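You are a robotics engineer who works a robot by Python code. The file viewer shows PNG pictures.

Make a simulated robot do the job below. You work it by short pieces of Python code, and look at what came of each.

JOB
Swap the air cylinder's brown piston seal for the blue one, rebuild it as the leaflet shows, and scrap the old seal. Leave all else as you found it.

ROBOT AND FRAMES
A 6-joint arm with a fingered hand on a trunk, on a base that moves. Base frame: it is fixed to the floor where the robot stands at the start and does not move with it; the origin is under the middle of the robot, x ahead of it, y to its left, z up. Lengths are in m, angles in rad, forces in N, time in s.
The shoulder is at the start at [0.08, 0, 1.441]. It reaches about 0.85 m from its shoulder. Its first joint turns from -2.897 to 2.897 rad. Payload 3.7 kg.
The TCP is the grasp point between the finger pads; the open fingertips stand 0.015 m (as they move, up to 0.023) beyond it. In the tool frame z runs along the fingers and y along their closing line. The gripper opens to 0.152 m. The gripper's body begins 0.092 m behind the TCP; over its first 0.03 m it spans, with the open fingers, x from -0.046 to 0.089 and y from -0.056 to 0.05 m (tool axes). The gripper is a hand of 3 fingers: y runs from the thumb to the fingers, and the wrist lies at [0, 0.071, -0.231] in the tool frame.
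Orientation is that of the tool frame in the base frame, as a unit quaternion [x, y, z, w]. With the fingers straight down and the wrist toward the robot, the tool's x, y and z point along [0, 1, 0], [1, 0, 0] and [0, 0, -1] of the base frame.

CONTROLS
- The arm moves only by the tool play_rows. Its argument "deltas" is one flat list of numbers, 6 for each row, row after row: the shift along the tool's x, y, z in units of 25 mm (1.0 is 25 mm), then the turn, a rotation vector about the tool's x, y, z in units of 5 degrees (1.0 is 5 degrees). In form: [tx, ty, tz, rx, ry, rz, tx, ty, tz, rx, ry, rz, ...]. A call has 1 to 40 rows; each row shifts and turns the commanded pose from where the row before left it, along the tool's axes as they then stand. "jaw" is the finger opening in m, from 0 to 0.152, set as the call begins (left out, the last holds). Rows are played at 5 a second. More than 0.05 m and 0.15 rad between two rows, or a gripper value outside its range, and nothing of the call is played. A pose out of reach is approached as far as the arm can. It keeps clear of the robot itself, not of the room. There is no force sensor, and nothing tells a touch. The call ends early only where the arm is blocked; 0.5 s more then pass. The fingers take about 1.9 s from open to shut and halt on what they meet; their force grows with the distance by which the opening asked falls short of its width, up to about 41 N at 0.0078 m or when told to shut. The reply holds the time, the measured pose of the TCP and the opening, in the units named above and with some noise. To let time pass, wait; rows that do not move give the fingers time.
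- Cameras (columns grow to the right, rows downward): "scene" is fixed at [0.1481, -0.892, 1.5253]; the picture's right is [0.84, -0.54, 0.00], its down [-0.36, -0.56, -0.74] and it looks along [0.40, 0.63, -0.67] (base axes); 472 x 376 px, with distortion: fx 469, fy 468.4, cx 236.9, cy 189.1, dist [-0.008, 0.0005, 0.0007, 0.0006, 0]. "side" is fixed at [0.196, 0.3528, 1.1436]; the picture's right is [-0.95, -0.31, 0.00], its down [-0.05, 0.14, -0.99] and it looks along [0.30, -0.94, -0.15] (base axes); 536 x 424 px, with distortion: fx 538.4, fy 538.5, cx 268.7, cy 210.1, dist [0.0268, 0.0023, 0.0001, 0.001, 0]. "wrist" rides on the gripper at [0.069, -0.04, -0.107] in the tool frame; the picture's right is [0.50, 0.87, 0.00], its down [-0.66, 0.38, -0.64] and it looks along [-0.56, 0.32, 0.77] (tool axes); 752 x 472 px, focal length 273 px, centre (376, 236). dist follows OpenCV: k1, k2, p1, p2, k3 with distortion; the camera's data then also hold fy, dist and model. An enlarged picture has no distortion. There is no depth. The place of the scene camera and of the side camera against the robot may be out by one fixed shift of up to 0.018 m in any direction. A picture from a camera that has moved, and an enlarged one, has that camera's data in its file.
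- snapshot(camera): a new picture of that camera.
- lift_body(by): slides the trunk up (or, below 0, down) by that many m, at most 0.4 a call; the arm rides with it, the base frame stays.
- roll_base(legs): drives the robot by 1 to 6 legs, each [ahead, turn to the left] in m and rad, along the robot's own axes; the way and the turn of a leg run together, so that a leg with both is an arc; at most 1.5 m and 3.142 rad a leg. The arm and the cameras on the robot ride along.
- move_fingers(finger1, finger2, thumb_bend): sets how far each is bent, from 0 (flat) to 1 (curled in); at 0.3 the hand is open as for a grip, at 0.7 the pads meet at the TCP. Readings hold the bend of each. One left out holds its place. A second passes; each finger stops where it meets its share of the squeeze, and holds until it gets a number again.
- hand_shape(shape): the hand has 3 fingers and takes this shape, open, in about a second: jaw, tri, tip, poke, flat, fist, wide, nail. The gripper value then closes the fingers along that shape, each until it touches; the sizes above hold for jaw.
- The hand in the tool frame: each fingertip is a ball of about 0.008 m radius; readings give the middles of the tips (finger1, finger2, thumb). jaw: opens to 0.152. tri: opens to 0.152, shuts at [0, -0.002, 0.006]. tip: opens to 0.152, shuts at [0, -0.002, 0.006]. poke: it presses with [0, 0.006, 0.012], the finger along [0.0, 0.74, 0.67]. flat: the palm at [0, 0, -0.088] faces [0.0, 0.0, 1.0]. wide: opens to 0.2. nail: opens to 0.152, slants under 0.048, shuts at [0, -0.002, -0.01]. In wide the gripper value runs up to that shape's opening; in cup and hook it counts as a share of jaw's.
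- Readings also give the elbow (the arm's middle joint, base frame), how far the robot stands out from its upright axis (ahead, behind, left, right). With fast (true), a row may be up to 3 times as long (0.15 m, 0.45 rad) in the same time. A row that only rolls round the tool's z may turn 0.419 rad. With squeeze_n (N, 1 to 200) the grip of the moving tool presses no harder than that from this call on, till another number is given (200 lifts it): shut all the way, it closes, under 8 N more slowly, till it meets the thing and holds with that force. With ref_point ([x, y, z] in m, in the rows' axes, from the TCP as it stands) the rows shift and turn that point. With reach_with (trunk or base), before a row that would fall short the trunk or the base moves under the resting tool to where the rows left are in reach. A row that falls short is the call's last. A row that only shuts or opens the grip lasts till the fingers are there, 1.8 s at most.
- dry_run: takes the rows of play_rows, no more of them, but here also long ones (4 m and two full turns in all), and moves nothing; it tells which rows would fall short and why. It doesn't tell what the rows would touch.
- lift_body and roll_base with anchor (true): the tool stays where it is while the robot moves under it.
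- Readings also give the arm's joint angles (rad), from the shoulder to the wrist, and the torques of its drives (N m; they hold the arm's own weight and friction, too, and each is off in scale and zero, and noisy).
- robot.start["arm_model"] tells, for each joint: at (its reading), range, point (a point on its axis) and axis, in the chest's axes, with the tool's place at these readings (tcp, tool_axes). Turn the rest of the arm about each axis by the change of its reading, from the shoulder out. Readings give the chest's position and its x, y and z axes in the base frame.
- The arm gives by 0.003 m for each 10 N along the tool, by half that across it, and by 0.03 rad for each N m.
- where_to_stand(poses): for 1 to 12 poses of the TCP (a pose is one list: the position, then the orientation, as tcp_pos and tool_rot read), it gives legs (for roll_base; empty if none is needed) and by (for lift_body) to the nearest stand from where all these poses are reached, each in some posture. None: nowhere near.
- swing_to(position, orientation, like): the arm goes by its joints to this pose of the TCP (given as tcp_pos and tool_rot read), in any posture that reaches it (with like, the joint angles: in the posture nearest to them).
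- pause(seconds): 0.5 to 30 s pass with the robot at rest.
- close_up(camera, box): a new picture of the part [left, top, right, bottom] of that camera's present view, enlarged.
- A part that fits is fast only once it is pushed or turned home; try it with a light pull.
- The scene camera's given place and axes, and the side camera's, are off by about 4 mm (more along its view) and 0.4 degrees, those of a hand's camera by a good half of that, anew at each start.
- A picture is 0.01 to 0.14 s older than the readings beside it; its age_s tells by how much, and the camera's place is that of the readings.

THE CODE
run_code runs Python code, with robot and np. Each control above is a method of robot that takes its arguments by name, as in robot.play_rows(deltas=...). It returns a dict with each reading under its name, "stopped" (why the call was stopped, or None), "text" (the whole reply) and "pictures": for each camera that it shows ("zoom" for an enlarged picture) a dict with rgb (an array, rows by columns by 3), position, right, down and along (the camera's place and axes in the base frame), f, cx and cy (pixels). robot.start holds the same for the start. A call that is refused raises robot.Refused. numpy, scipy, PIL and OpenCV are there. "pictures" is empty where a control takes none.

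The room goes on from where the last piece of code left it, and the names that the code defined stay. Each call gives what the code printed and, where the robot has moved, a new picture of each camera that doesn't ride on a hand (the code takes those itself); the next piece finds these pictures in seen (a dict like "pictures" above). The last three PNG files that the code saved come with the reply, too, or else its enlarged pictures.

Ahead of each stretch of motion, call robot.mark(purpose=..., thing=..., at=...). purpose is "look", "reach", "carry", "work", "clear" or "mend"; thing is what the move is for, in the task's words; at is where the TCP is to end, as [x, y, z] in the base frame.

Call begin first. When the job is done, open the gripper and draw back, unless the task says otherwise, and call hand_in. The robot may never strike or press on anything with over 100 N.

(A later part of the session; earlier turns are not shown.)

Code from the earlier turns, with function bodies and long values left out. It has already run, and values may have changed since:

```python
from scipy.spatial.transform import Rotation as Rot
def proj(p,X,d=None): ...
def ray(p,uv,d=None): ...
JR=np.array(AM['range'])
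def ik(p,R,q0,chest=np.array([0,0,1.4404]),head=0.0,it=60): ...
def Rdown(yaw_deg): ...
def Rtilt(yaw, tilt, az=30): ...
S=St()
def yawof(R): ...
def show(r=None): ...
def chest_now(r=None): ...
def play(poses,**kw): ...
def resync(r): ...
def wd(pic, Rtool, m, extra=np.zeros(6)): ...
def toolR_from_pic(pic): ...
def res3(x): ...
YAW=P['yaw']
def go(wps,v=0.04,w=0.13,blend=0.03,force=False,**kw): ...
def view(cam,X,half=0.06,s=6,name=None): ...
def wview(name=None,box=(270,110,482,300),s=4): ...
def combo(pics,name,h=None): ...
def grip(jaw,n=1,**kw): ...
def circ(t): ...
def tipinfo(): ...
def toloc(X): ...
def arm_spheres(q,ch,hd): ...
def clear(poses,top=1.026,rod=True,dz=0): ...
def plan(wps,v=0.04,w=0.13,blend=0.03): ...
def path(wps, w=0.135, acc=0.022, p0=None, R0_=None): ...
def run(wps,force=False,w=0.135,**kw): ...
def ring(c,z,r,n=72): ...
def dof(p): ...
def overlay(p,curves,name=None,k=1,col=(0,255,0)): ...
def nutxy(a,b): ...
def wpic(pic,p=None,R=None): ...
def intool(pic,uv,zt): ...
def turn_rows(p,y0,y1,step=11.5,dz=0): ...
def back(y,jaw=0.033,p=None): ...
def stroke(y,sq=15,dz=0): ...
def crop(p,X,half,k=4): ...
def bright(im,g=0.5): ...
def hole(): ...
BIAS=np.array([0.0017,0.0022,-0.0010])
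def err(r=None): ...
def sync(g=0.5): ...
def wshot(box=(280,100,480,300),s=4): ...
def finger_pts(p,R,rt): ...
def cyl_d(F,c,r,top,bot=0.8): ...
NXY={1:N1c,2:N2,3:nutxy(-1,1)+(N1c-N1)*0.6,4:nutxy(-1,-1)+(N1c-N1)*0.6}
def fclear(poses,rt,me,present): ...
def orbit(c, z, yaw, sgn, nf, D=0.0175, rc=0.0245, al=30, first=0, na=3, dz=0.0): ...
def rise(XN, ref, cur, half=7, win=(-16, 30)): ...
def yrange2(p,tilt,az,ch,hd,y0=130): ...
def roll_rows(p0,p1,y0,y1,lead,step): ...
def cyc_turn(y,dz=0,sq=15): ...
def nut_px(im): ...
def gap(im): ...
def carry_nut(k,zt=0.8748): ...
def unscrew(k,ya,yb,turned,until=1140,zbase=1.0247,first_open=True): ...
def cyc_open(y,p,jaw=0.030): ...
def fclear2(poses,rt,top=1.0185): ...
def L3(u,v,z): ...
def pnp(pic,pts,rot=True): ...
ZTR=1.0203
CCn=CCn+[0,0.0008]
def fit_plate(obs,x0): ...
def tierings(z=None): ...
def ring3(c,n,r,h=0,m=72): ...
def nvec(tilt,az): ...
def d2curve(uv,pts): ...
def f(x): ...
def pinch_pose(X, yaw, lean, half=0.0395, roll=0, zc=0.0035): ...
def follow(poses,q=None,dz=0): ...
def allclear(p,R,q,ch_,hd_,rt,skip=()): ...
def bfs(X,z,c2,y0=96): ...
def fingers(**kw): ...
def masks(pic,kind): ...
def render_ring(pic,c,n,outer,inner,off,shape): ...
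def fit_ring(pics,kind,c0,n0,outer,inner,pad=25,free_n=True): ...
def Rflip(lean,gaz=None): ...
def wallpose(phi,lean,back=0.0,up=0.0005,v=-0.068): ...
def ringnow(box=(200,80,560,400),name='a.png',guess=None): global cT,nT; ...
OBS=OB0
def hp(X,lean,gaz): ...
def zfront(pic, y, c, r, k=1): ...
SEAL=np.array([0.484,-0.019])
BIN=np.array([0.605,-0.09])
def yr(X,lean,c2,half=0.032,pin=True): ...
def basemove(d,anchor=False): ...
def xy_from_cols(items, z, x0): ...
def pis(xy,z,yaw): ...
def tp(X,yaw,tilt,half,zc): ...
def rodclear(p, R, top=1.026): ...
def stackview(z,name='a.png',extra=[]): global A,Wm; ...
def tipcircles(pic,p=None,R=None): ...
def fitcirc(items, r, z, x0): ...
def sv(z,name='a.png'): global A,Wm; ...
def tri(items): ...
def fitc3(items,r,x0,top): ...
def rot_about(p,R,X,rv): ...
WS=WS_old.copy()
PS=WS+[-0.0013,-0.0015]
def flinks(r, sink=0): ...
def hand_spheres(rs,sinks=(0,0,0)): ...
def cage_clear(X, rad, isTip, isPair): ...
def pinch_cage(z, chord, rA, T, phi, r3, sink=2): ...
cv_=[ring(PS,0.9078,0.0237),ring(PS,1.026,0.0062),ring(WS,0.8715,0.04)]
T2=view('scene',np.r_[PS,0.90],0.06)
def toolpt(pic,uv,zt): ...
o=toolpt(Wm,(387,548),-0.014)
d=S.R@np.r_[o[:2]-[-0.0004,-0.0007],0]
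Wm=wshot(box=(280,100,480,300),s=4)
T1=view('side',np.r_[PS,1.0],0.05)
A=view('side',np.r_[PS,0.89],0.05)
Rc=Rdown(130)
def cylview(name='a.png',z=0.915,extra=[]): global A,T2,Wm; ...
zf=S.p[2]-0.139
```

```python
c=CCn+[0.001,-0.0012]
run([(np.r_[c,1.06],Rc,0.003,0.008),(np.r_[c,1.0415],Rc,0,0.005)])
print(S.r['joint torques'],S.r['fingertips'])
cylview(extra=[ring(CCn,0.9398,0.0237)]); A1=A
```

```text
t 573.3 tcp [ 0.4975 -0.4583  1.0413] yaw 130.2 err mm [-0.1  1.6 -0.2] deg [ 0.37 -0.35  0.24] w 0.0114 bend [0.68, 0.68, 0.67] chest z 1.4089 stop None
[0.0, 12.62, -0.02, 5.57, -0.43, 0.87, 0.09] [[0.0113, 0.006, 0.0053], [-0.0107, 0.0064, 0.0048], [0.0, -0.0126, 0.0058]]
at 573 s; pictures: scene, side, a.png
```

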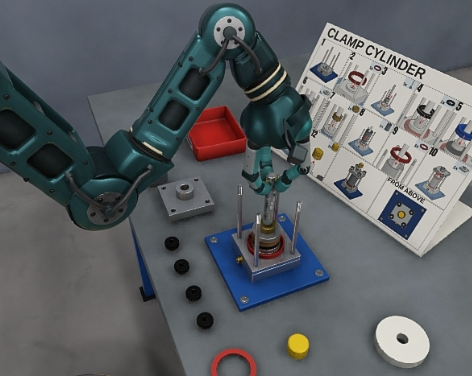

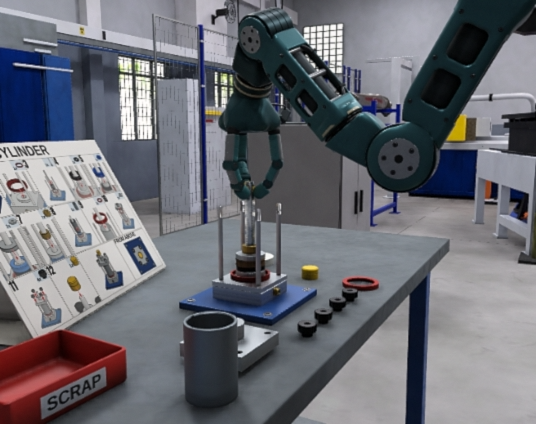

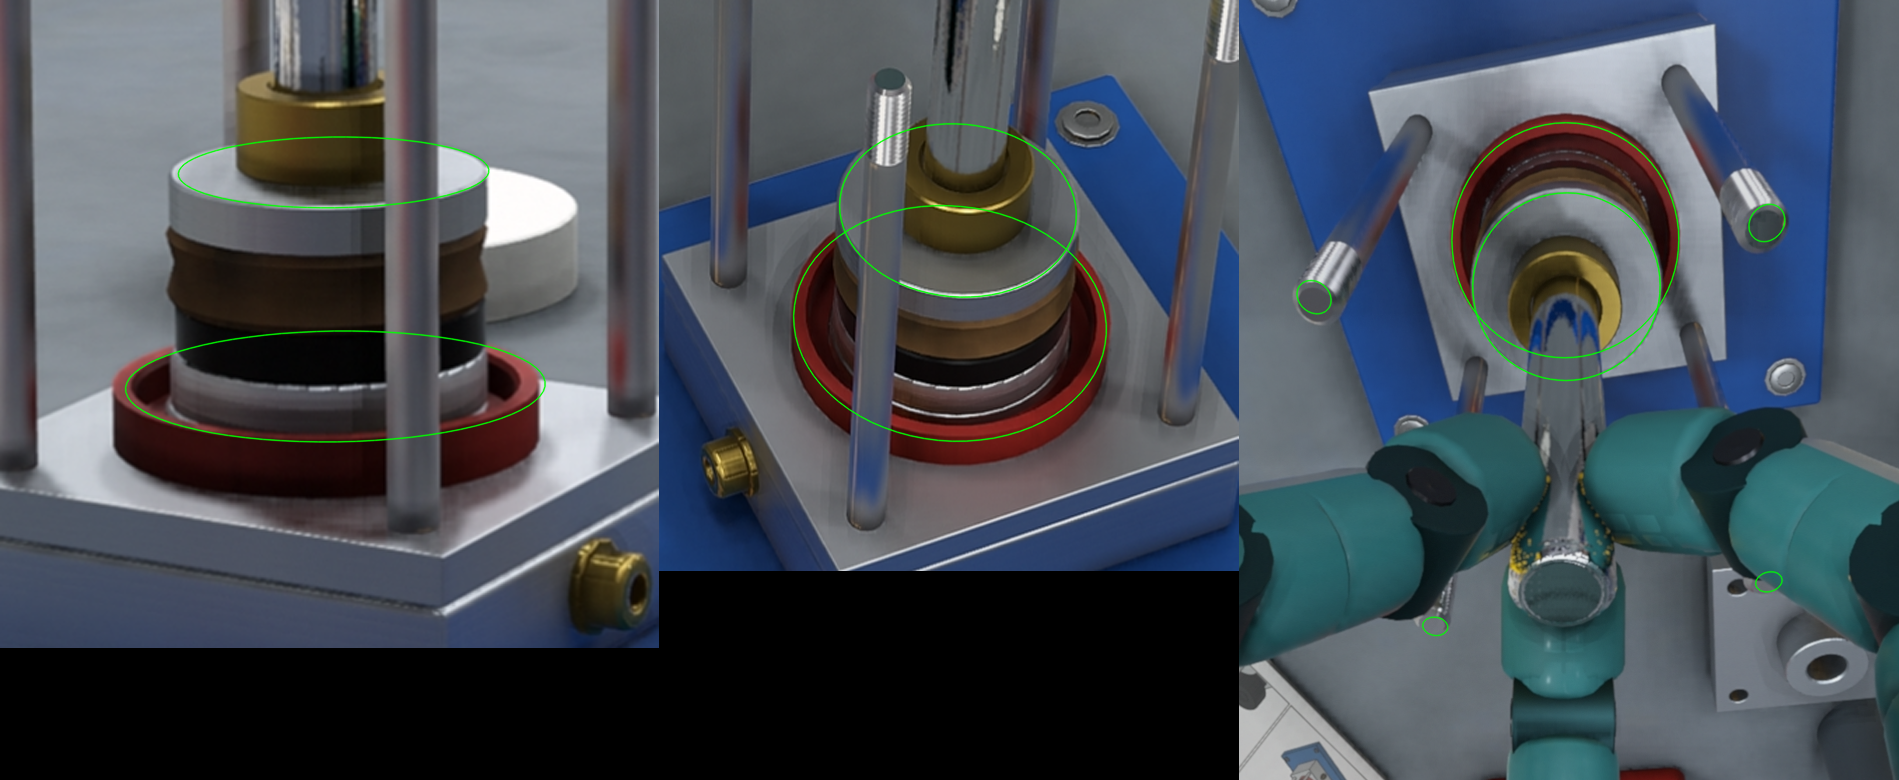

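```python
robot.mark(purpose='work',thing='piston',at=[float(c[0]),float(c[1]),1.0365])
run([(np.r_[c,1.036],Rc,0,0.003)]); print(S.r['joint torques'],S.r['fingertips'])
A2=view('side',np.r_[CCn,0.915],0.05)
run([(np.r_[c,1.0455],Rc,0,0.004)]); print(S.r['joint torques'],S.r['fingertips'])
A3=view('side',np.r_[CCn,0.915],0.05)
combo([overlay(a,[ring(CCn,0.9398,0.0237)],k=1.8) for a in (A1,A2,A3)],'a.png')
```

```text
t 574.2 tcp [ 0.4987 -0.4577  1.0415] yaw 130.2 err mm [1.1 2.2 5.5] deg [ 0.3  -0.5   0.24] w 0.0116 bend [0.68, 0.69, 0.67] chest z 1.4087 stop None
[0.37, 9.33, -0.24, 3.2, -0.22, 0.51, 0.14] [[0.0113, 0.006, 0.0053], [-0.0107, 0.0064, 0.0048], [0.0, -0.0126, 0.0058]]
t 575.3 tcp [ 0.4987 -0.4591  1.044 ] yaw 130.2 err mm [ 1.1  0.8 -1.5] deg [ 0.33 -0.24  0.24] w 0.0116 bend [0.68, 0.68, 0.67] chest z 1.4079 stop None
[0.42, 12.96, -0.22, 5.31, -0.41, 0.85, 0.14] [[0.0113, 0.006, 0.0053], [-0.0107, 0.0064, 0.0048], [0.0, -0.0126, 0.0058]]
at 575 s; pictures: scene, side, a.png
```

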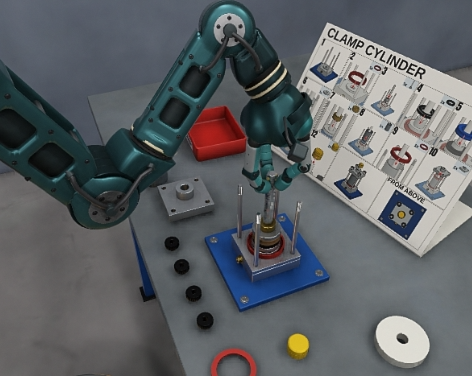

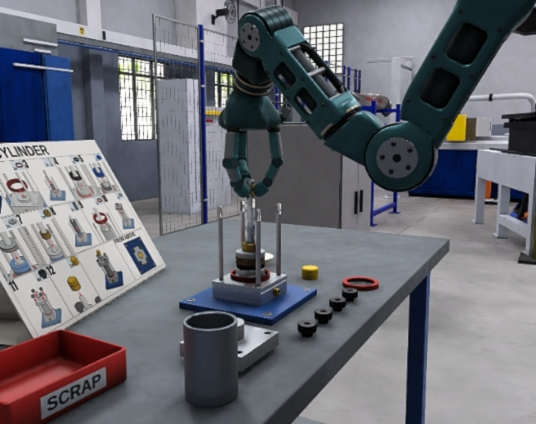

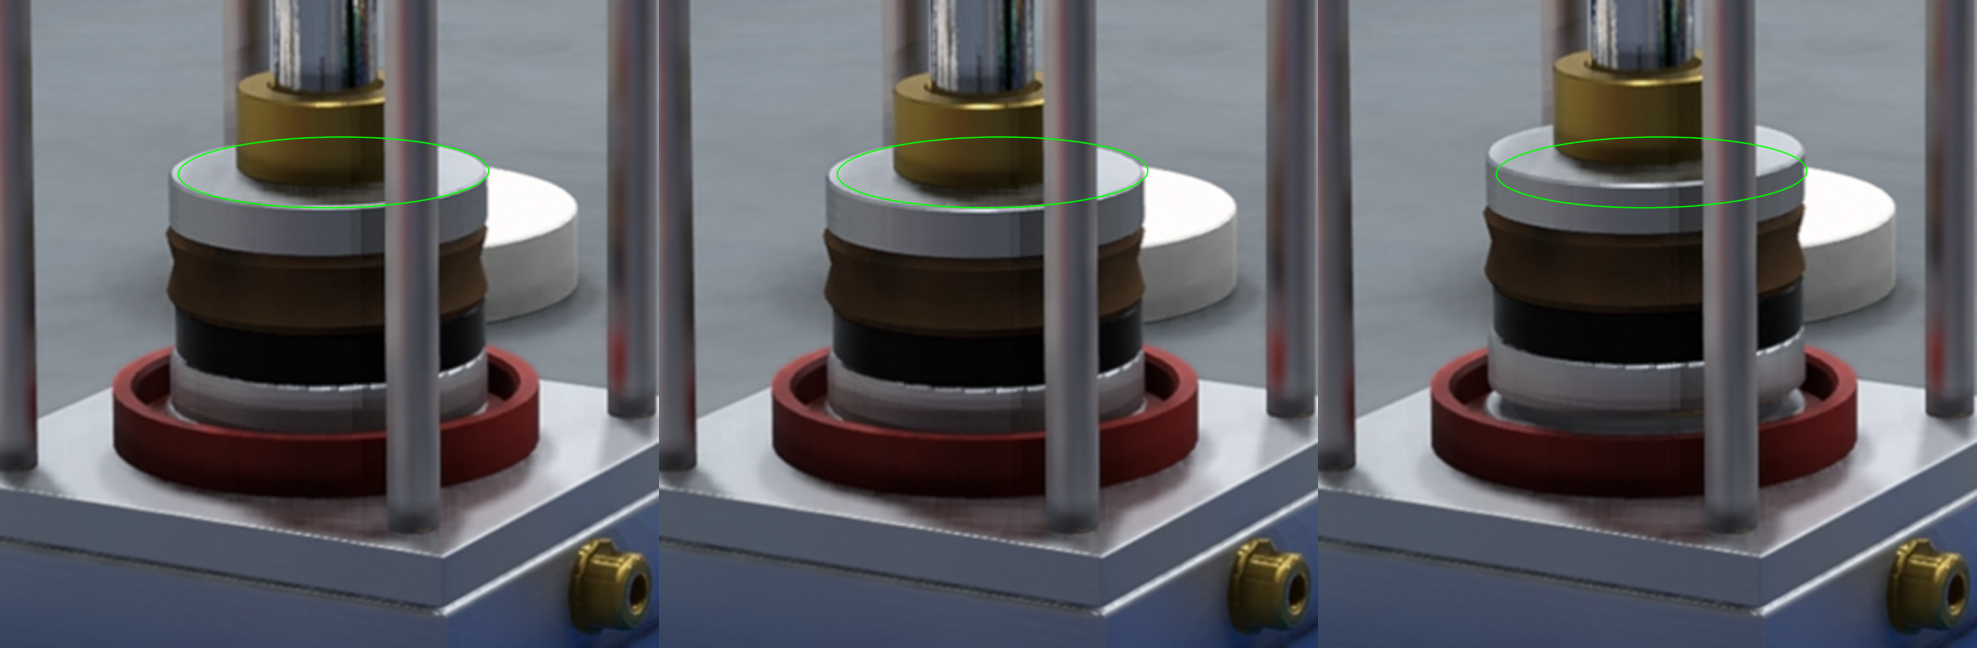

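```python
def tq(X,yaw,T,half,zc=0.006):
    # pinch between finger1 and finger2, body leaning toward the thumb
    R=Rtilt(yaw,T,270); return np.array(X)-R@np.array([0,half/1.732,zc]),R
Rcyl=Rot.from_euler('z',YAW if abs(YAW)<3 else np.radians(YAW)).as_matrix(); print(YAW)
def cage(p,R,rs,sinks=(0,0,0),pair=(30,150)):
    H=hand_spheres(rs,sinks); H=np.r_[H,[[75,-43,-112,22,-1,0],[55,-32,-125,12,-1,0]]]
    Y=((p-np.r_[CCn,0])*1000+H[:,:3]@R.T)@Rcyl
    return {k:round(float(v),1) for k,v in cage_clear(Y,H[:,3],None,np.isin(H[:,4],pair)).items()}
ch,hd=chest_now()
for yw in (79.6,169.6):
    p,R=tq([*CCn,0.9503],yw,22.5,0.0203); print(yw,follow([(p,R)])[0],cage(p,R,(23.4,23.4,32),(2,2,0)),cage(p,R,(32,32,32)))
YQ=79.63
pT,RT=tq([*CCn,1.05],YQ,22.5,0.0203); pB,_=tq([*CCn,0.953],YQ,22.5,0.0203)
pl=path([(np.r_[c,1.05],Rdown(122),0.004,0.02),(pT,RT,0.004,0.02),(pB,RT,0,0.012)],p0=np.r_[c,1.041])
for (p,R),(q,e) in zip(pl,follow(pl)): print(p.round(3),round(e,4),q.round(2),cage(p,R,(32,32,32)))
```

```text
-0.18104762434145763
79.6 (array([-0.0624187 ,  0.36041496,  0.        ,  1.6891726 , -0.33649305,
       -2.00380988, -1.79496503]), np.float64(5.162937395599907e-09)) {'tie': 1.6, 'rod': -0.1, 'block': 26.3, 'gask': 19.2, 'plate': 58.0, 'table': 68.3, 'stack': 8.1} {'tie': 3.6, 'rod': -0.1, 'block': 26.3, 'gask': 19.2, 'plate': 58.0, 'table': 68.3, 'stack': 8.1}
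169.6 (array([-0.15086612,  0.46138595,  0.        ,  1.52146022, -0.00399573,
       -1.67758878, -3.00197   ]), np.float64(0.0399311181744995)) {'tie': 1.6, 'rod': -0.1, 'block': 26.3, 'gask': 19.2, 'plate': 58.0, 'table': 68.3, 'stack': 8.1} {'tie': 3.6, 'rod': -0.1, 'block': 26.3, 'gask': 19.2, 'plate': 58.0, 'table': 68.3, 'stack': 8.1}
[ 0.498 -0.46   1.045] 0.0 [-0.29  0.37  0.    2.05 -0.56 -1.89 -2.56] {'tie': 13.0, 'rod': 15.0, 'block': 132.5, 'gask': 123.9, 'plate': 164.2, 'table': 174.5, 'stack': 90.9}
[ 0.497 -0.461  1.049] 0.0 [-0.28  0.4   0.    2.03 -0.6  -1.96 -2.48] {'tie': 15.4, 'rod': 14.4, 'block': 135.2, 'gask': 126.6, 'plate': 166.9, 'table': 177.2, 'stack': 93.7}
[ 0.497 -0.463  1.05 ] 0.0063 [-0.25  0.43  0.    2.   -0.59 -2.01 -2.39] {'tie': 15.6, 'rod': 13.2, 'block': 134.3, 'gask': 125.8, 'plate': 166.0, 'table': 176.3, 'stack': 92.9}
[ 0.496 -0.465  1.05 ] 0.0315 [-0.21  0.45  0.    1.97 -0.57 -2.01 -2.31] {'tie': 16.0, 'rod': 12.1, 'block': 132.5, 'gask': 124.0, 'plate': 164.2, 'table': 174.5, 'stack': 91.3}
[ 0.496 -0.466  1.051] 0.0568 [-0.17  0.47  0.    1.94 -0.55 -2.01 -2.22] {'tie': 17.4, 'rod': 11.2, 'block': 130.7, 'gask': 122.2, 'plate': 162.4, 'table': 172.7, 'stack': 89.6}
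[ 0.495 -0.468  1.051] 0.0823 [-0.14  0.49  0.    1.92 -0.51 -2.01 -2.13] {'tie': 19.6, 'rod': 10.9, 'block': 128.9, 'gask': 120.5, 'plate': 160.6, 'table': 170.9, 'stack': 88.0}
[ 0.495 -0.47   1.05 ] 0.1071 [-0.1   0.51  0.    1.9  -0.47 -2.01 -2.03] {'tie': 22.1, 'rod': 11.1, 'block': 126.6, 'gask': 118.3, 'plate': 158.3, 'table': 168.6, 'stack': 86.0}
[ 0.494 -0.472  1.048] 0.1223 [-0.07  0.52  0.    1.89 -0.43 -2.01 -1.95] {'tie': 23.5, 'rod': 11.7, 'block': 123.3, 'gask': 115.1, 'plate': 155.0, 'table': 165.3, 'stack': 82.9}
[ 0.494 -0.472  1.037] 0.1089 [-0.07  0.49  0.    1.87 -0.41 -2.01 -1.93] {'tie': 22.0, 'rod': 11.7, 'block': 112.3, 'gask': 104.1, 'plate': 144.0, 'table': 154.3, 'stack': 72.1}
[ 0.494 -0.472  1.026] 0.0928 [-0.07  0.47  0.    1.85 -0.4  -2.01 -1.9 ] {'tie': 18.3, 'rod': 11.7, 'block': 100.4, 'gask': 92.2, 'plate': 132.1, 'table': 142.4, 'stack': 60.5}
[ 0.494 -0.472  1.014] 0.077 [-0.07  0.45  0.    1.83 -0.38 -2.01 -1.88] {'tie': 17.2, 'rod': 11.7, 'block': 88.5, 'gask': 80.4, 'plate': 120.2, 'table': 130.5, 'stack': 49.1}
[ 0.494 -0.472  1.002] 0.0614 [-0.06  0.43  0.    1.8  -0.37 -2.01 -1.86] {'tie': 17.2, 'rod': 11.7, 'block': 76.6, 'gask': 68.6, 'plate': 108.3, 'table': 118.6, 'stack': 37.8}
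[ 0.494 -0.472  0.99 ] 0.0461 [-0.06  0.41  0.    1.78 -0.36 -2.01 -1.85] {'tie': 17.2, 'rod': 11.7, 'block': 64.7, 'gask': 56.7, 'plate': 96.4, 'table': 106.7, 'stack': 27.0}
[ 0.494 -0.472  0.978] 0.0311 [-0.06  0.39  0.    1.75 -0.35 -2.01 -1.83] {'tie': 17.2, 'rod': 11.7, 'block': 52.8, 'gask': 45.0, 'plate': 84.5, 'table': 94.8, 'stack': 17.2}
[ 0.494 -0.472  0.966] 0.0164 [-0.06  0.38  0.    1.72 -0.34 -2.01 -1.81] {'tie': 12.9, 'rod': 9.5, 'block': 40.9, 'gask': 33.3, 'plate': 72.6, 'table': 82.9, 'stack': 9.9}
[ 0.494 -0.472  0.954] 0.0019 [-0.06  0.36  0.    1.7  -0.34 -2.01 -1.8 ] {'tie': 5.3, 'rod': 1.1, 'block': 29.0, 'gask': 21.8, 'plate': 60.7, 'table': 71.0, 'stack': 8.1}
at 575 s; pictures: none, as the robot has not moved
```

```python
print(JR)
hv=np.array([np.cos(hd),np.sin(hd),0])
def ikq(p,R,dz=0,db=0,q0=None):
    q0=np.array(S.r['joint angles']) if q0 is None else q0
    q=q0.copy(); q[6]=np.clip(q0[6]+np.radians(yawof(S.R)-yawof(R)),-2.9,2.9)
    return ik(p+BIAS,R,q,ch+[0,0,dz]+hv*db,hd,it=100)
for yw in (79.6,-10.4):
  for dz,db in ((0,0),(0.07,0),(0,-0.15),(0.07,-0.08),(0.07,-0.15)):
    o=[]
    for z in (0.926,0.95,1.0,1.08):
        p,R=tq([*CCn,z],yw,22.5,0.0203); q,e=ikq(p,R,dz,db); o.append((round(float(e),3),round(float(q[5]),2)))
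    print(yw,dz,db,o,q.round(2))
```

```text
[[-2.86234  2.86234]
 [-1.15192  2.16421]
 [ 0.       0.     ]
 [ 0.03491  2.56563]
 [-2.86234  2.86234]
 [-2.00713  0.95993]
 [-3.00197  3.00197]]
79.6 0 0 [(0.0, -1.92), (0.0, -2.0), (0.061, -2.01), (0.17, -2.01)] [-0.08  0.6   0.    1.94 -0.5  -2.01 -2.03]
79.6 0.07 0 [(0.0, -1.68), (0.0, -1.77), (0.0, -1.94), (0.074, -2.01)] [-0.07  0.44  0.    1.82 -0.38 -2.01 -1.88]
79.6 0 -0.15 [(0.0, -1.42), (0.0, -1.55), (0.0, -1.74), (0.0, -1.96)] [-0.05  0.96  0.    1.05 -0.33 -1.96 -1.8 ]
79.6 0.07 -0.08 [(0.0, -1.49), (0.0, -1.59), (0.0, -1.77), (0.002, -2.01)] [-0.05  0.65  0.    1.41 -0.34 -2.01 -1.81]
79.6 0.07 -0.15 [(0.031, -1.23), (0.019, -1.26), (0.0, -1.44), (0.0, -1.77)] [-0.05  0.9   0.    0.91 -0.31 -1.77 -1.73]
-10.4 0 0 [(0.148, -2.01), (0.205, -2.01), (0.459, -2.01), (0.468, -2.01)] [-0.52  0.75  0.    2.11 -1.53 -2.01 -1.16]
-10.4 0.07 0 [(0.025, -2.01), (0.063, -2.01), (0.157, -2.01), (0.472, -2.01)] [-0.12  0.36  0.    2.57  0.08 -2.01  0.07]
-10.4 0 -0.15 [(0.0, -1.99), (0.027, -2.01), (0.102, -2.01), (0.246, -2.01)] [-0.11  0.84  0.    1.51 -0.02 -2.01 -0.04]
-10.4 0.07 -0.08 [(0.0, -1.93), (0.007, -2.01), (0.085, -2.01), (0.248, -2.01)] [-0.13  0.55  0.    1.8  -0.01 -2.01 -0.02]
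-10.4 0.07 -0.15 [(0.0, -1.63), (0.0, -1.78), (0.0, -2.0), (0.118, -2.01)] [-0.11  0.75  0.    1.26 -0.01 -2.01 -0.03]
at 575 s; pictures: none, as the robot has not moved
```

```python
print(BIN,SEAL,OBS['bin'],OBS['seal'])
for dz,db in ((0,-0.15),(-0.03,-0.15),(0.02,-0.12),(0.03,-0.10)):
    print('--',dz,db)
    for nm,f in (('pinch .926',lambda y:tq([*CCn,0.926],y,22.5,0.03)),('pinch 1.08',lambda y:tq([*CCn,1.08],y,22.5,0.0203)),('seal',lambda y:(np.r_[SEAL[:2],0.868],Rdown(y))),
                 ('bin',lambda y:(np.r_[BIN[0]-0.02,BIN[1]-0.02,0.895],Rdown(y))),('down 1.085',lambda y:(np.r_[CCn,1.085],Rdown(y)))):
        print(nm,[y for y in range(40,230,10) if ikq(*f(y),dz,db)[1]<1e-3])
```

```text
[ 0.605 -0.09 ] [ 0.484 -0.019] (array([ 0.612, -0.083]), 0.09, 0.895) (array([ 0.484, -0.019]), 0.025, 0.868)
-- 0 -0.15
pinch .926 [40, 50, 60, 70, 80]
pinch 1.08 [80, 90, 100, 110, 120, 130, 140, 150, 190, 200, 210, 220]
seal []
bin []
down 1.085 [80, 90, 100, 110, 120, 130, 140, 150, 190, 200, 210, 220]
-- -0.03 -0.15
pinch .926 [40, 50, 60, 70, 80, 90, 100]
pinch 1.08 [90, 100, 110, 120, 130, 140, 150, 190, 200, 210, 220]
seal []
bin []
down 1.085 [80, 90, 100, 110, 120, 130, 140, 150, 190, 200, 210, 220]
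-- 0.02 -0.12
pinch .926 [40, 50, 60, 70, 80, 90, 100, 110, 120, 220]
pinch 1.08 [90, 100, 110, 120, 130, 140, 150, 190, 200, 210, 220]
seal []
bin []
down 1.085 [80, 90, 100, 110, 120, 130, 140, 150, 190, 200, 210, 220]
-- 0.03 -0.1
pinch .926 [40, 50, 60, 70, 80, 90, 100, 110, 120, 130, 140, 150, 160, 190, 200, 210, 220]
pinch 1.08 [90, 100, 110, 120, 130, 140, 150, 190, 200, 210, 220]
seal []
bin []
down 1.085 [90, 100, 110, 120, 130, 140, 150, 190, 200, 210, 220]
at 575 s; pictures: none, as the robot has not moved
```

```python
def app(zs): return [(*tq([*CCn,z],yw,T,h),bl,v) for z,yw,T,h,bl,v in zs]
W=app([(1.040,112,9,0.012,0.004,0.02),(1.028,90,19,0.0203,0.006,0.02),(1.0,YQ,22.5,0.0203,0.006,0.015),(0.960,YQ,22.5,0.0203,0,0.012)])
pl=path(W,p0=np.r_[c,1.041])
for (p,R),(q,e) in zip(pl,follow(pl,dz=0.07)): print(p.round(3),round(e,4),q.round(2),cage(p,R,(30,30,30)))
for z,yw in ((1.02,85),(1.04,95),(1.06,105),(1.08,115)):
    p,R=tq([*CCn,z],yw,22.5,0.0203); print(z,yw,round(ikq(p,R,0.07)[1],4),cage(p,R,(23.4,23.4,30)))
```

```text
[ 0.498 -0.461  1.042] 0.0 [-0.27  0.26  0.    1.9  -0.5  -1.68 -2.44] {'tie': 9.7, 'rod': 12.3, 'block': 127.9, 'gask': 119.3, 'plate': 159.6, 'table': 169.9, 'stack': 86.3}
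[ 0.499 -0.463  1.043] 0.0 [-0.24  0.3   0.    1.86 -0.5  -1.75 -2.36] {'tie': 8.6, 'rod': 11.4, 'block': 127.5, 'gask': 119.0, 'plate': 159.2, 'table': 169.5, 'stack': 86.1}
[ 0.499 -0.465  1.043] 0.0 [-0.22  0.33  0.    1.81 -0.49 -1.82 -2.28] {'tie': 7.9, 'rod': 10.8, 'block': 126.2, 'gask': 117.6, 'plate': 157.9, 'table': 168.2, 'stack': 84.9}
[ 0.499 -0.467  1.041] 0.0 [-0.18  0.36  0.    1.77 -0.47 -1.87 -2.2 ] {'tie': 7.3, 'rod': 10.3, 'block': 122.3, 'gask': 113.9, 'plate': 154.0, 'table': 164.3, 'stack': 81.3}
[ 0.498 -0.469  1.037] 0.0 [-0.15  0.37  0.    1.74 -0.44 -1.91 -2.1 ] {'tie': 8.6, 'rod': 9.8, 'block': 116.2, 'gask': 107.8, 'plate': 147.9, 'table': 158.2, 'stack': 75.4}
[ 0.497 -0.471  1.031] 0.0 [-0.12  0.37  0.    1.71 -0.41 -1.95 -2.  ] {'tie': 12.6, 'rod': 9.7, 'block': 109.5, 'gask': 101.2, 'plate': 141.2, 'table': 151.5, 'stack': 69.0}
[ 0.496 -0.472  1.021] 0.0 [-0.09  0.37  0.    1.68 -0.37 -1.96 -1.9 ] {'tie': 15.2, 'rod': 9.9, 'block': 98.3, 'gask': 90.0, 'plate': 130.0, 'table': 140.3, 'stack': 58.2}
[ 0.495 -0.472  1.007] 0.0 [-0.07  0.35  0.    1.65 -0.34 -1.94 -1.81] {'tie': 16.5, 'rod': 9.9, 'block': 83.4, 'gask': 75.1, 'plate': 115.1, 'table': 125.4, 'stack': 43.7}
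[ 0.494 -0.472  0.995] 0.0 [-0.06  0.34  0.    1.62 -0.32 -1.92 -1.76] {'tie': 18.0, 'rod': 9.9, 'block': 70.9, 'gask': 62.6, 'plate': 102.6, 'table': 112.9, 'stack': 31.8}
[ 0.494 -0.472  0.984] 0.0 [-0.06  0.33  0.    1.59 -0.32 -1.88 -1.75] {'tie': 18.0, 'rod': 9.9, 'block': 59.3, 'gask': 51.2, 'plate': 91.0, 'table': 101.3, 'stack': 21.4}
[ 0.494 -0.472  0.972] 0.0 [-0.06  0.32  0.    1.56 -0.32 -1.84 -1.74] {'tie': 15.9, 'rod': 9.9, 'block': 47.8, 'gask': 39.8, 'plate': 79.5, 'table': 89.8, 'stack': 12.3}
[ 0.494 -0.472  0.961] 0.0 [-0.06  0.32  0.    1.52 -0.31 -1.8  -1.72] {'tie': 9.1, 'rod': 5.6, 'block': 36.8, 'gask': 28.9, 'plate': 68.5, 'table': 78.8, 'stack': 6.7}
1.02 85 0.0 {'tie': 18.1, 'rod': 3.9, 'block': 96.8, 'gask': 88.4, 'plate': 128.5, 'table': 138.8, 'stack': 56.5}
1.04 95 0.0 {'tie': 11.5, 'rod': 3.9, 'block': 116.8, 'gask': 108.4, 'plate': 148.5, 'table': 158.8, 'stack': 76.1}
1.06 105 0.0 {'tie': 18.3, 'rod': 4.1, 'block': 136.8, 'gask': 128.3, 'plate': 168.5, 'table': 178.8, 'stack': 95.8}
1.08 115 0.0 {'tie': 35.4, 'rod': 16.6, 'block': 156.8, 'gask': 148.3, 'plate': 188.5, 'table': 198.8, 'stack': 115.6}
at 575 s; pictures: none, as the robot has not moved
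```

```python
robot.mark(purpose='carry',thing='piston',at=[float(c[0]),float(c[1]),1.04])
run([(np.r_[c,1.0385],Rc,0,0.004)])
robot.mark(purpose='reach',thing='brass spacer',at=[float(a) for a in tq([*CCn,0.9503],YQ,22.5,0.0203)[0]])
play([(np.r_[c,1.0395],Rc),(np.r_[c,1.0405],Rc),(np.r_[c,1.041],Rc)],jaw=0.044,squeeze_n=30); show()
r=robot.lift_body(by=0.068,anchor=True); S.r=r; show(); ch,hd=chest_now()
run(W); tipinfo()
def cv2_(name='a.png',z=0.96,extra=[],half=0.06):
    global A,Wm,T2
    A=view('side',np.r_[CCn,z],half); Wm=wshot(box=(230,100,530,400),s=3)
    cv_=[ring(CCn,0.9398,0.0237),ring(CCn,0.9528,0.0133)]+extra
    combo([overlay(A,cv_+tipcircles(A),k=2.2*0.06/half),overlay(wpic(Wm),cv_+tierings()+[ring(CCn,1.058,0.0062)])],name)
cv2_(z=0.985,half=0.085)
```

```text
t 576.2 tcp [ 0.4979 -0.4572  1.0409] yaw 130.2 err mm [0.3 2.7 2.4] deg [ 0.37 -0.35  0.24] w 0.0116 bend [0.68, 0.68, 0.67] chest z 1.408 stop None
t 578.2 tcp [ 0.497  -0.4597  1.0402] yaw 130.2 err mm [-0.6  0.2 -0.8] deg [ 0.33 -0.24  0.24] w 0.0442 bend [0.58, 0.58, 0.58] chest z 1.4079 stop None
t 580.0 tcp [ 0.4978 -0.4587  1.0407] yaw 130.2 err mm [ 0.2  1.2 -0.3] deg [ 0.33 -0.24  0.24] w 0.0442 bend [0.58, 0.58, 0.58] chest z 1.4753 stop None
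t 582.7 tcp [ 0.495  -0.4711  0.9626] yaw 79.7 err mm [0.7 0.5 1.5] deg [ 0.31 -0.2   0.04] w 0.0442 bend [0.58, 0.58, 0.58] chest z 1.4753 stop None
tips r [30.2 31.1 30.5] z [6.1 7.6 6.5] centre(tool) [-0.5  0.1] R 30.6 world(cmd) [ 0.4952 -0.4691  0.9549]
at 583 s; pictures: scene, side, a.png
```

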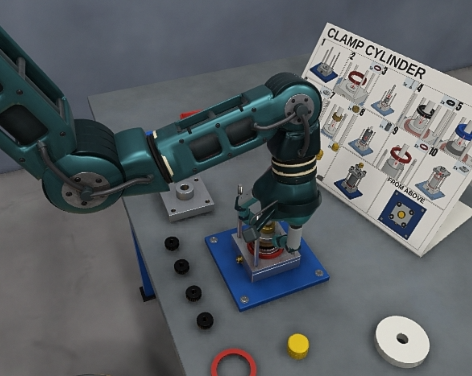

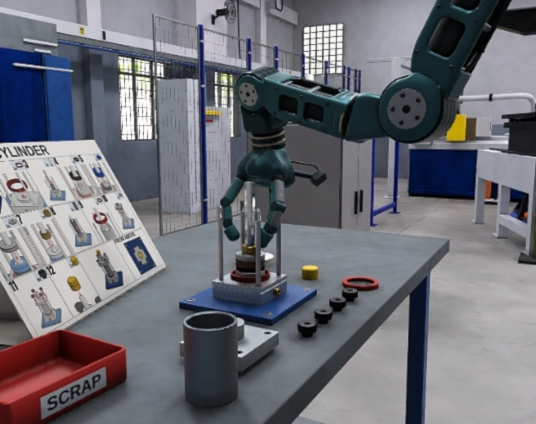

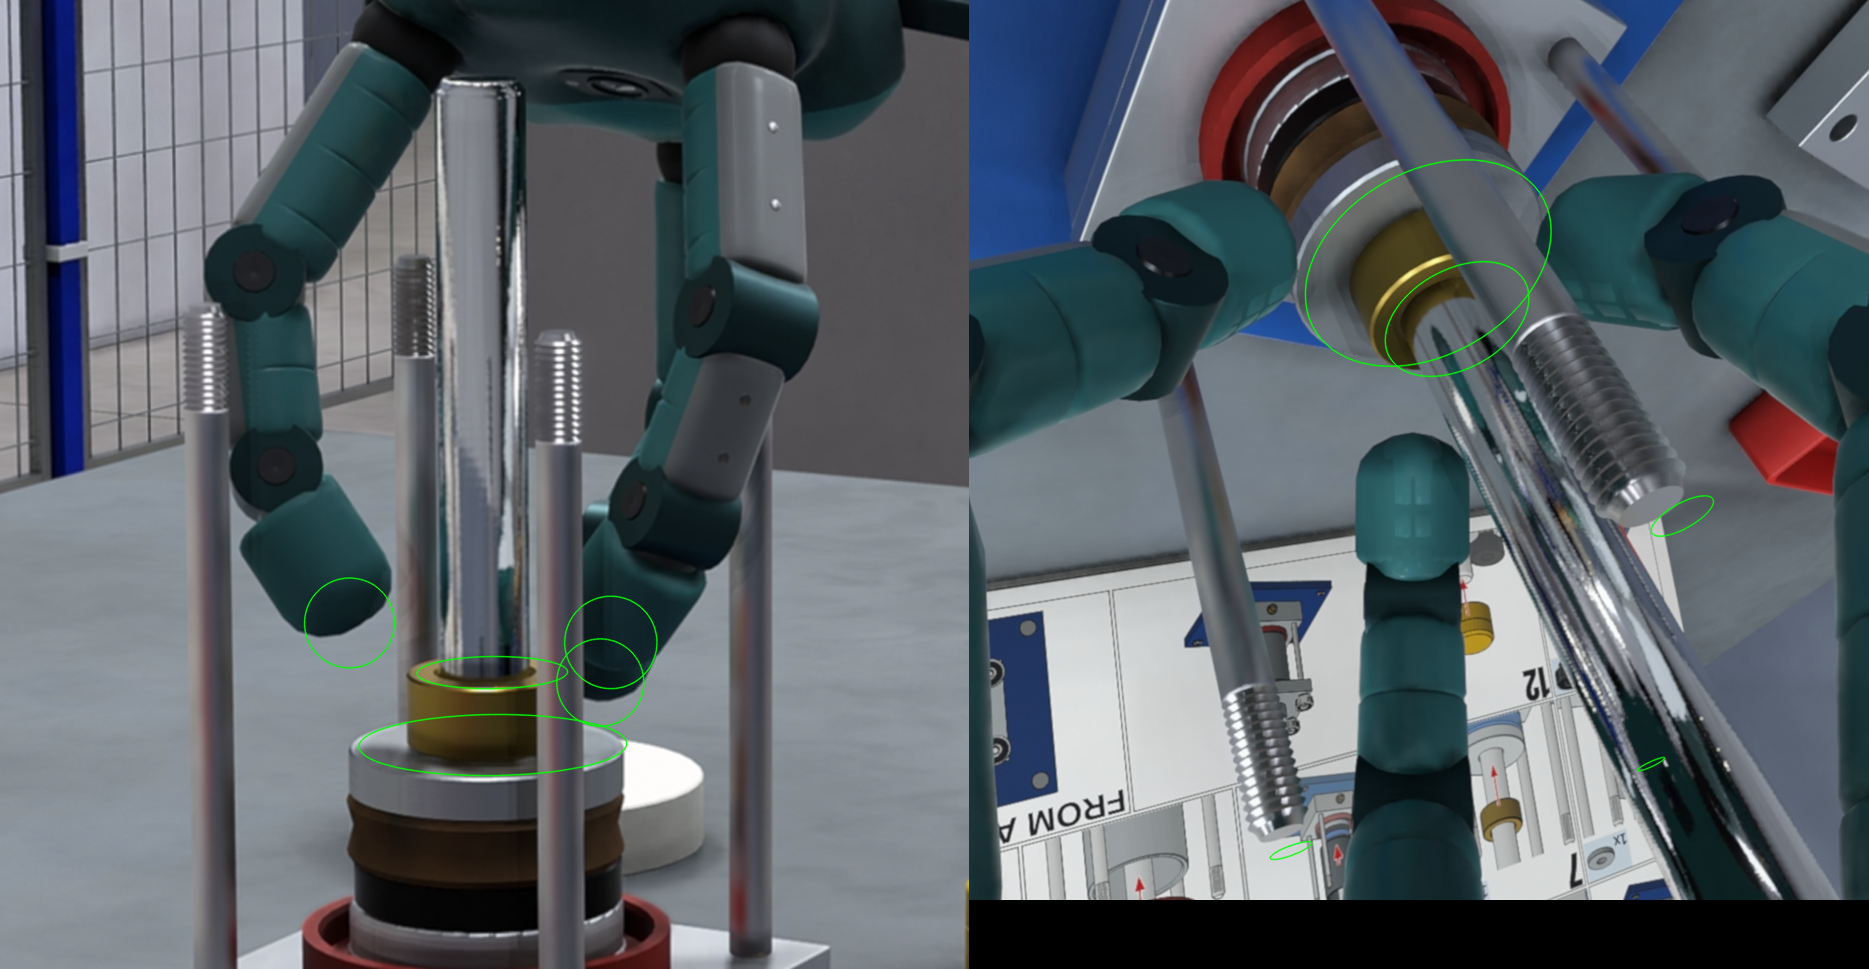

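```python
w=wpic(Wm)
for k in NXY: print(k,proj(w,np.r_[NXY[k],ZTR])[0].round())
sp=proj(w,np.r_[CCn,0.9528])[0]; wa=proj(w,np.r_[CCn,0.9398])[0]
x=pnp(Wm,[(np.r_[NXY[4],ZTR],(681,507)),(np.r_[NXY[1],ZTR],(308,830)),(np.r_[CCn,0.9528],sp+[-13,-8]),(np.r_[CCn,0.9398],wa+[-10,-3])])
print(err()*1000)
pp,RR=S.p+x[:3],Rot.from_rotvec(x[3:]).as_matrix()@S.R
def skel(p,R,rs):
    o=[]
    for az,r in zip((30,150,270),rs):
        e=np.array([np.cos(np.radians(az)),np.sin(np.radians(az))]); o.append(np.array([p+R@np.r_[e*q[0],q[1]]/1000 for q in flinks(r)]))
    return o
sh=np.r_[np.array([0.95,0.31])*0.0012,0]
overlay(A,[a+sh for a in skel(pp,RR,(30.2,31.1,30.5))+tipcircles(A,pp,RR)],'a.png',k=2.2)
```

```text
1 [322. 850.]
2 [681. 764.]
3 [1043.  533.]
4 [713. 516.]
hand offset mm [-1.4  0.5  2.8] deg [ 0.16 -0.57  0.15] res [-0. -1.  0.  1.  1.  3. -1. -2.]
[-0.97753934 -1.65989637  2.54198474]
at 583 s; pictures: a.png
```

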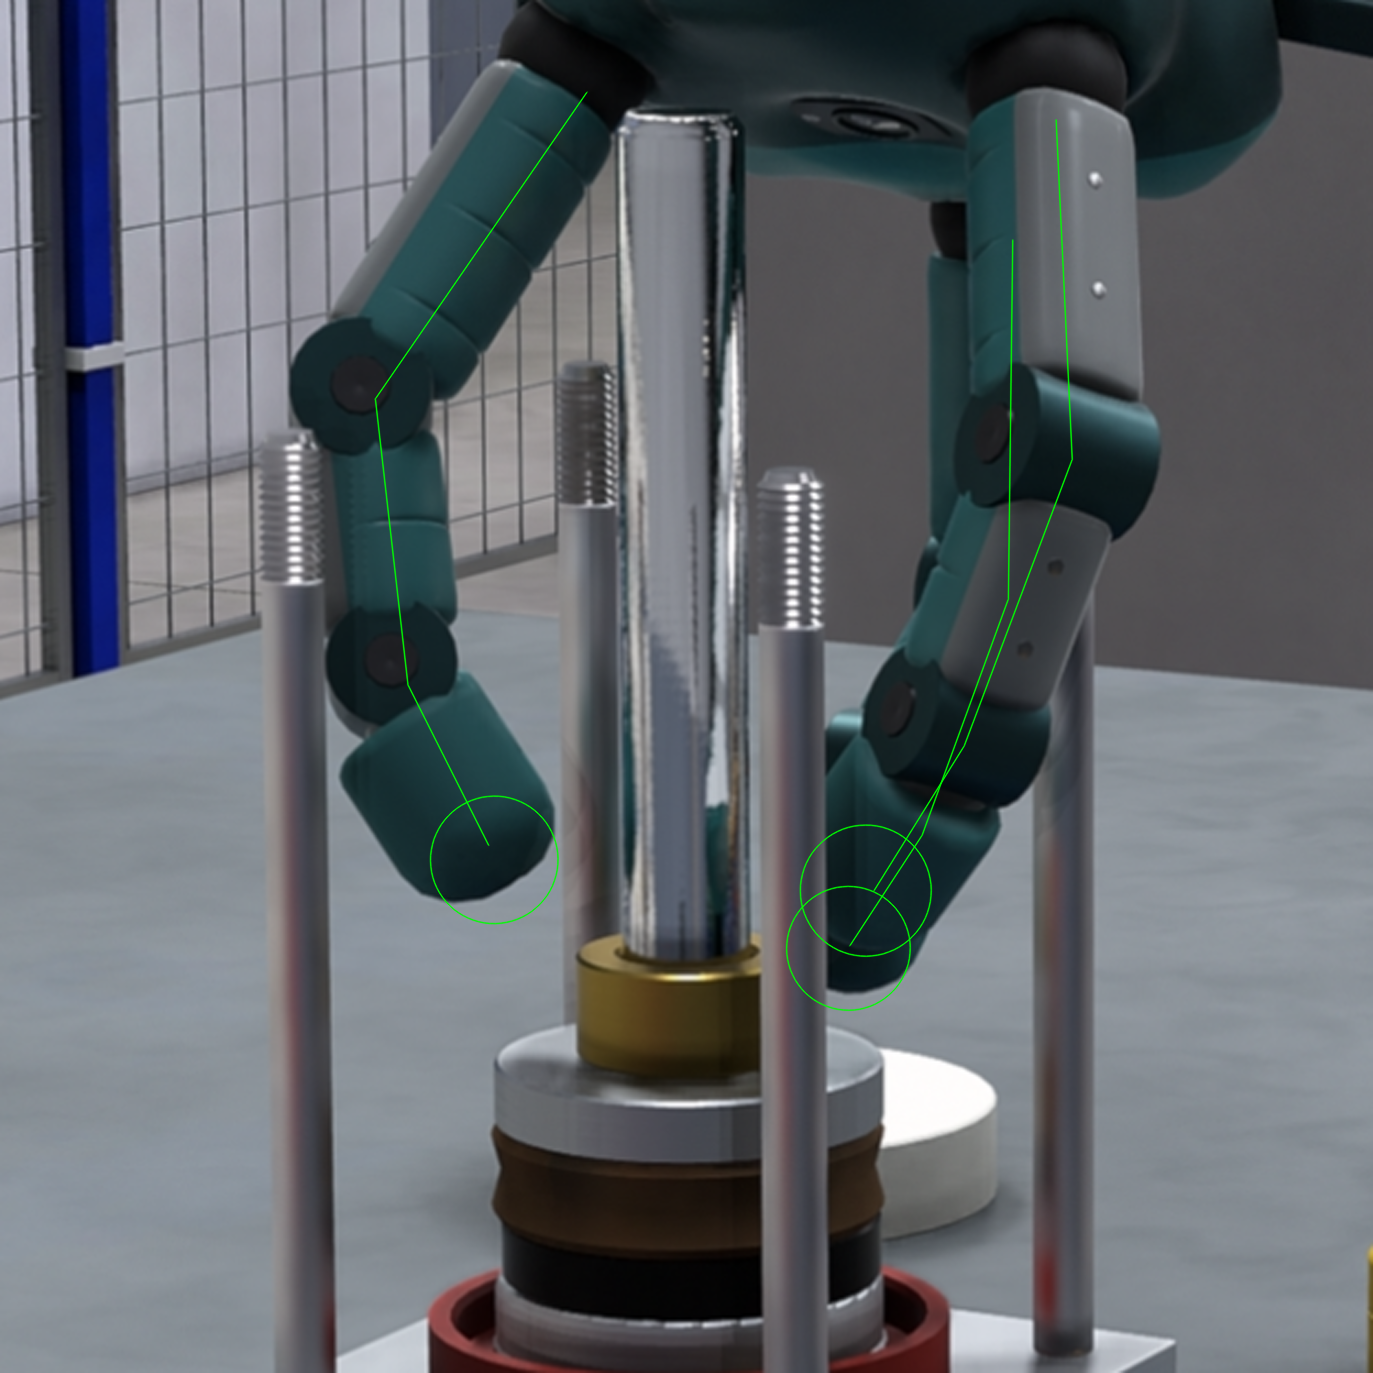

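```python
S.p=S.p+x[:3]
pB,RT=tq([*CCn,0.9498],YQ,22.5,0.0203)
run([(pB,RT,0,0.005)],squeeze_n=12); tipinfo(); print(S.r['joint torques'])
cv2_(z=0.95,half=0.05)
```

```text
t 583.8 tcp [ 0.4961 -0.471   0.9494] yaw 79.7 err mm [ 1.8  0.6 -1.5] deg [ 0.31 -0.2   0.04] w 0.0442 bend [0.58, 0.58, 0.58] chest z 1.4753 stop None
tips r [30.2 31.1 30.5] z [6.1 7.6 6.5] centre(tool) [-0.5  0.1] R 30.6 world(cmd) [ 0.4952 -0.4691  0.9447]
[0.38, 10.8, -0.16, 5.37, -0.17, 0.13, 0.15]
at 584 s; pictures: scene, side, a.png
```

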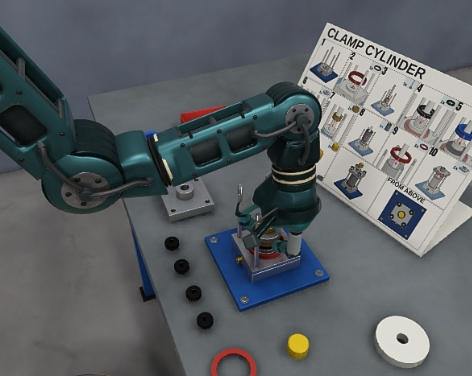

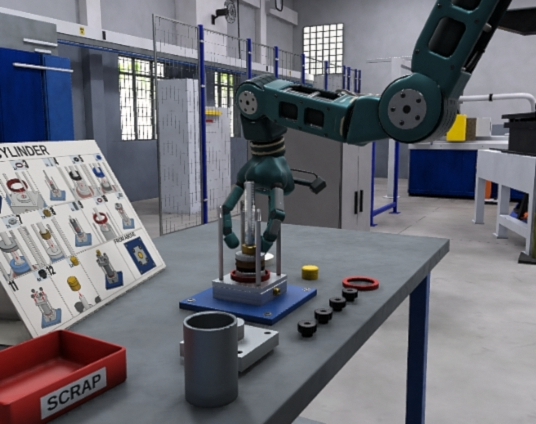

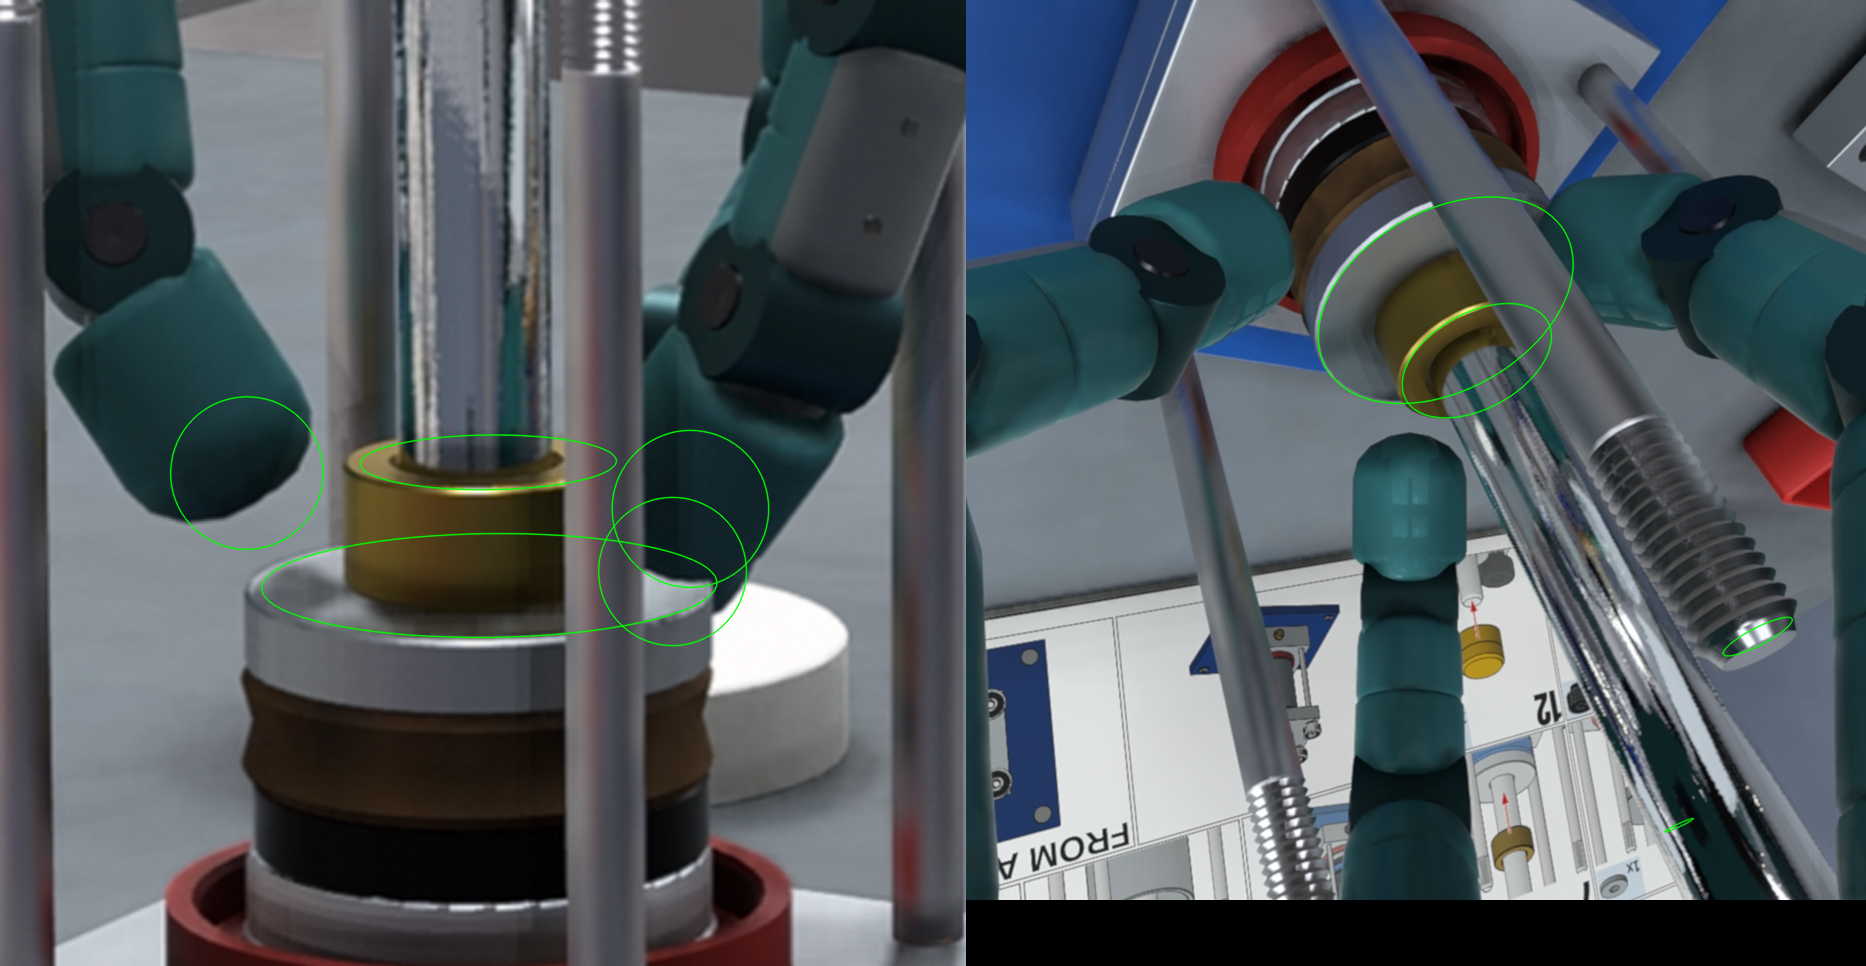

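```python
run([(S.p+[0,0,-0.002],RT,0,0.003)],squeeze_n=14)
fingers(finger1=0.66,finger2=0.66); print(S.r['joint torques'])
cv2_(z=0.95,half=0.05); A1=A
```

```text
t 584.4 tcp [ 0.4955 -0.4697  0.9467] yaw 79.7 err mm [ 1.2  1.9 -2.2] deg [ 0.31 -0.2   0.04] w 0.0442 bend [0.58, 0.58, 0.58] chest z 1.4753 stop None
t 585.5 tcp [ 0.4957 -0.47    0.9475] yaw 79.7 err mm [ 1.4  1.6 -1.4] deg [ 0.31 -0.2   0.04] w 0.0316 bend [0.61, 0.62, 0.58] chest z 1.4753 stop None
tips mm [[20.8, 12.4, 9.1], [-19.8, 11.1, 8.2], [0.4, -30.5, 6.5]] chord 46.3
[0.88, 10.99, -0.09, 4.8, -0.24, 0.04, 0.13]
at 585 s; pictures: scene, side, a.png
```

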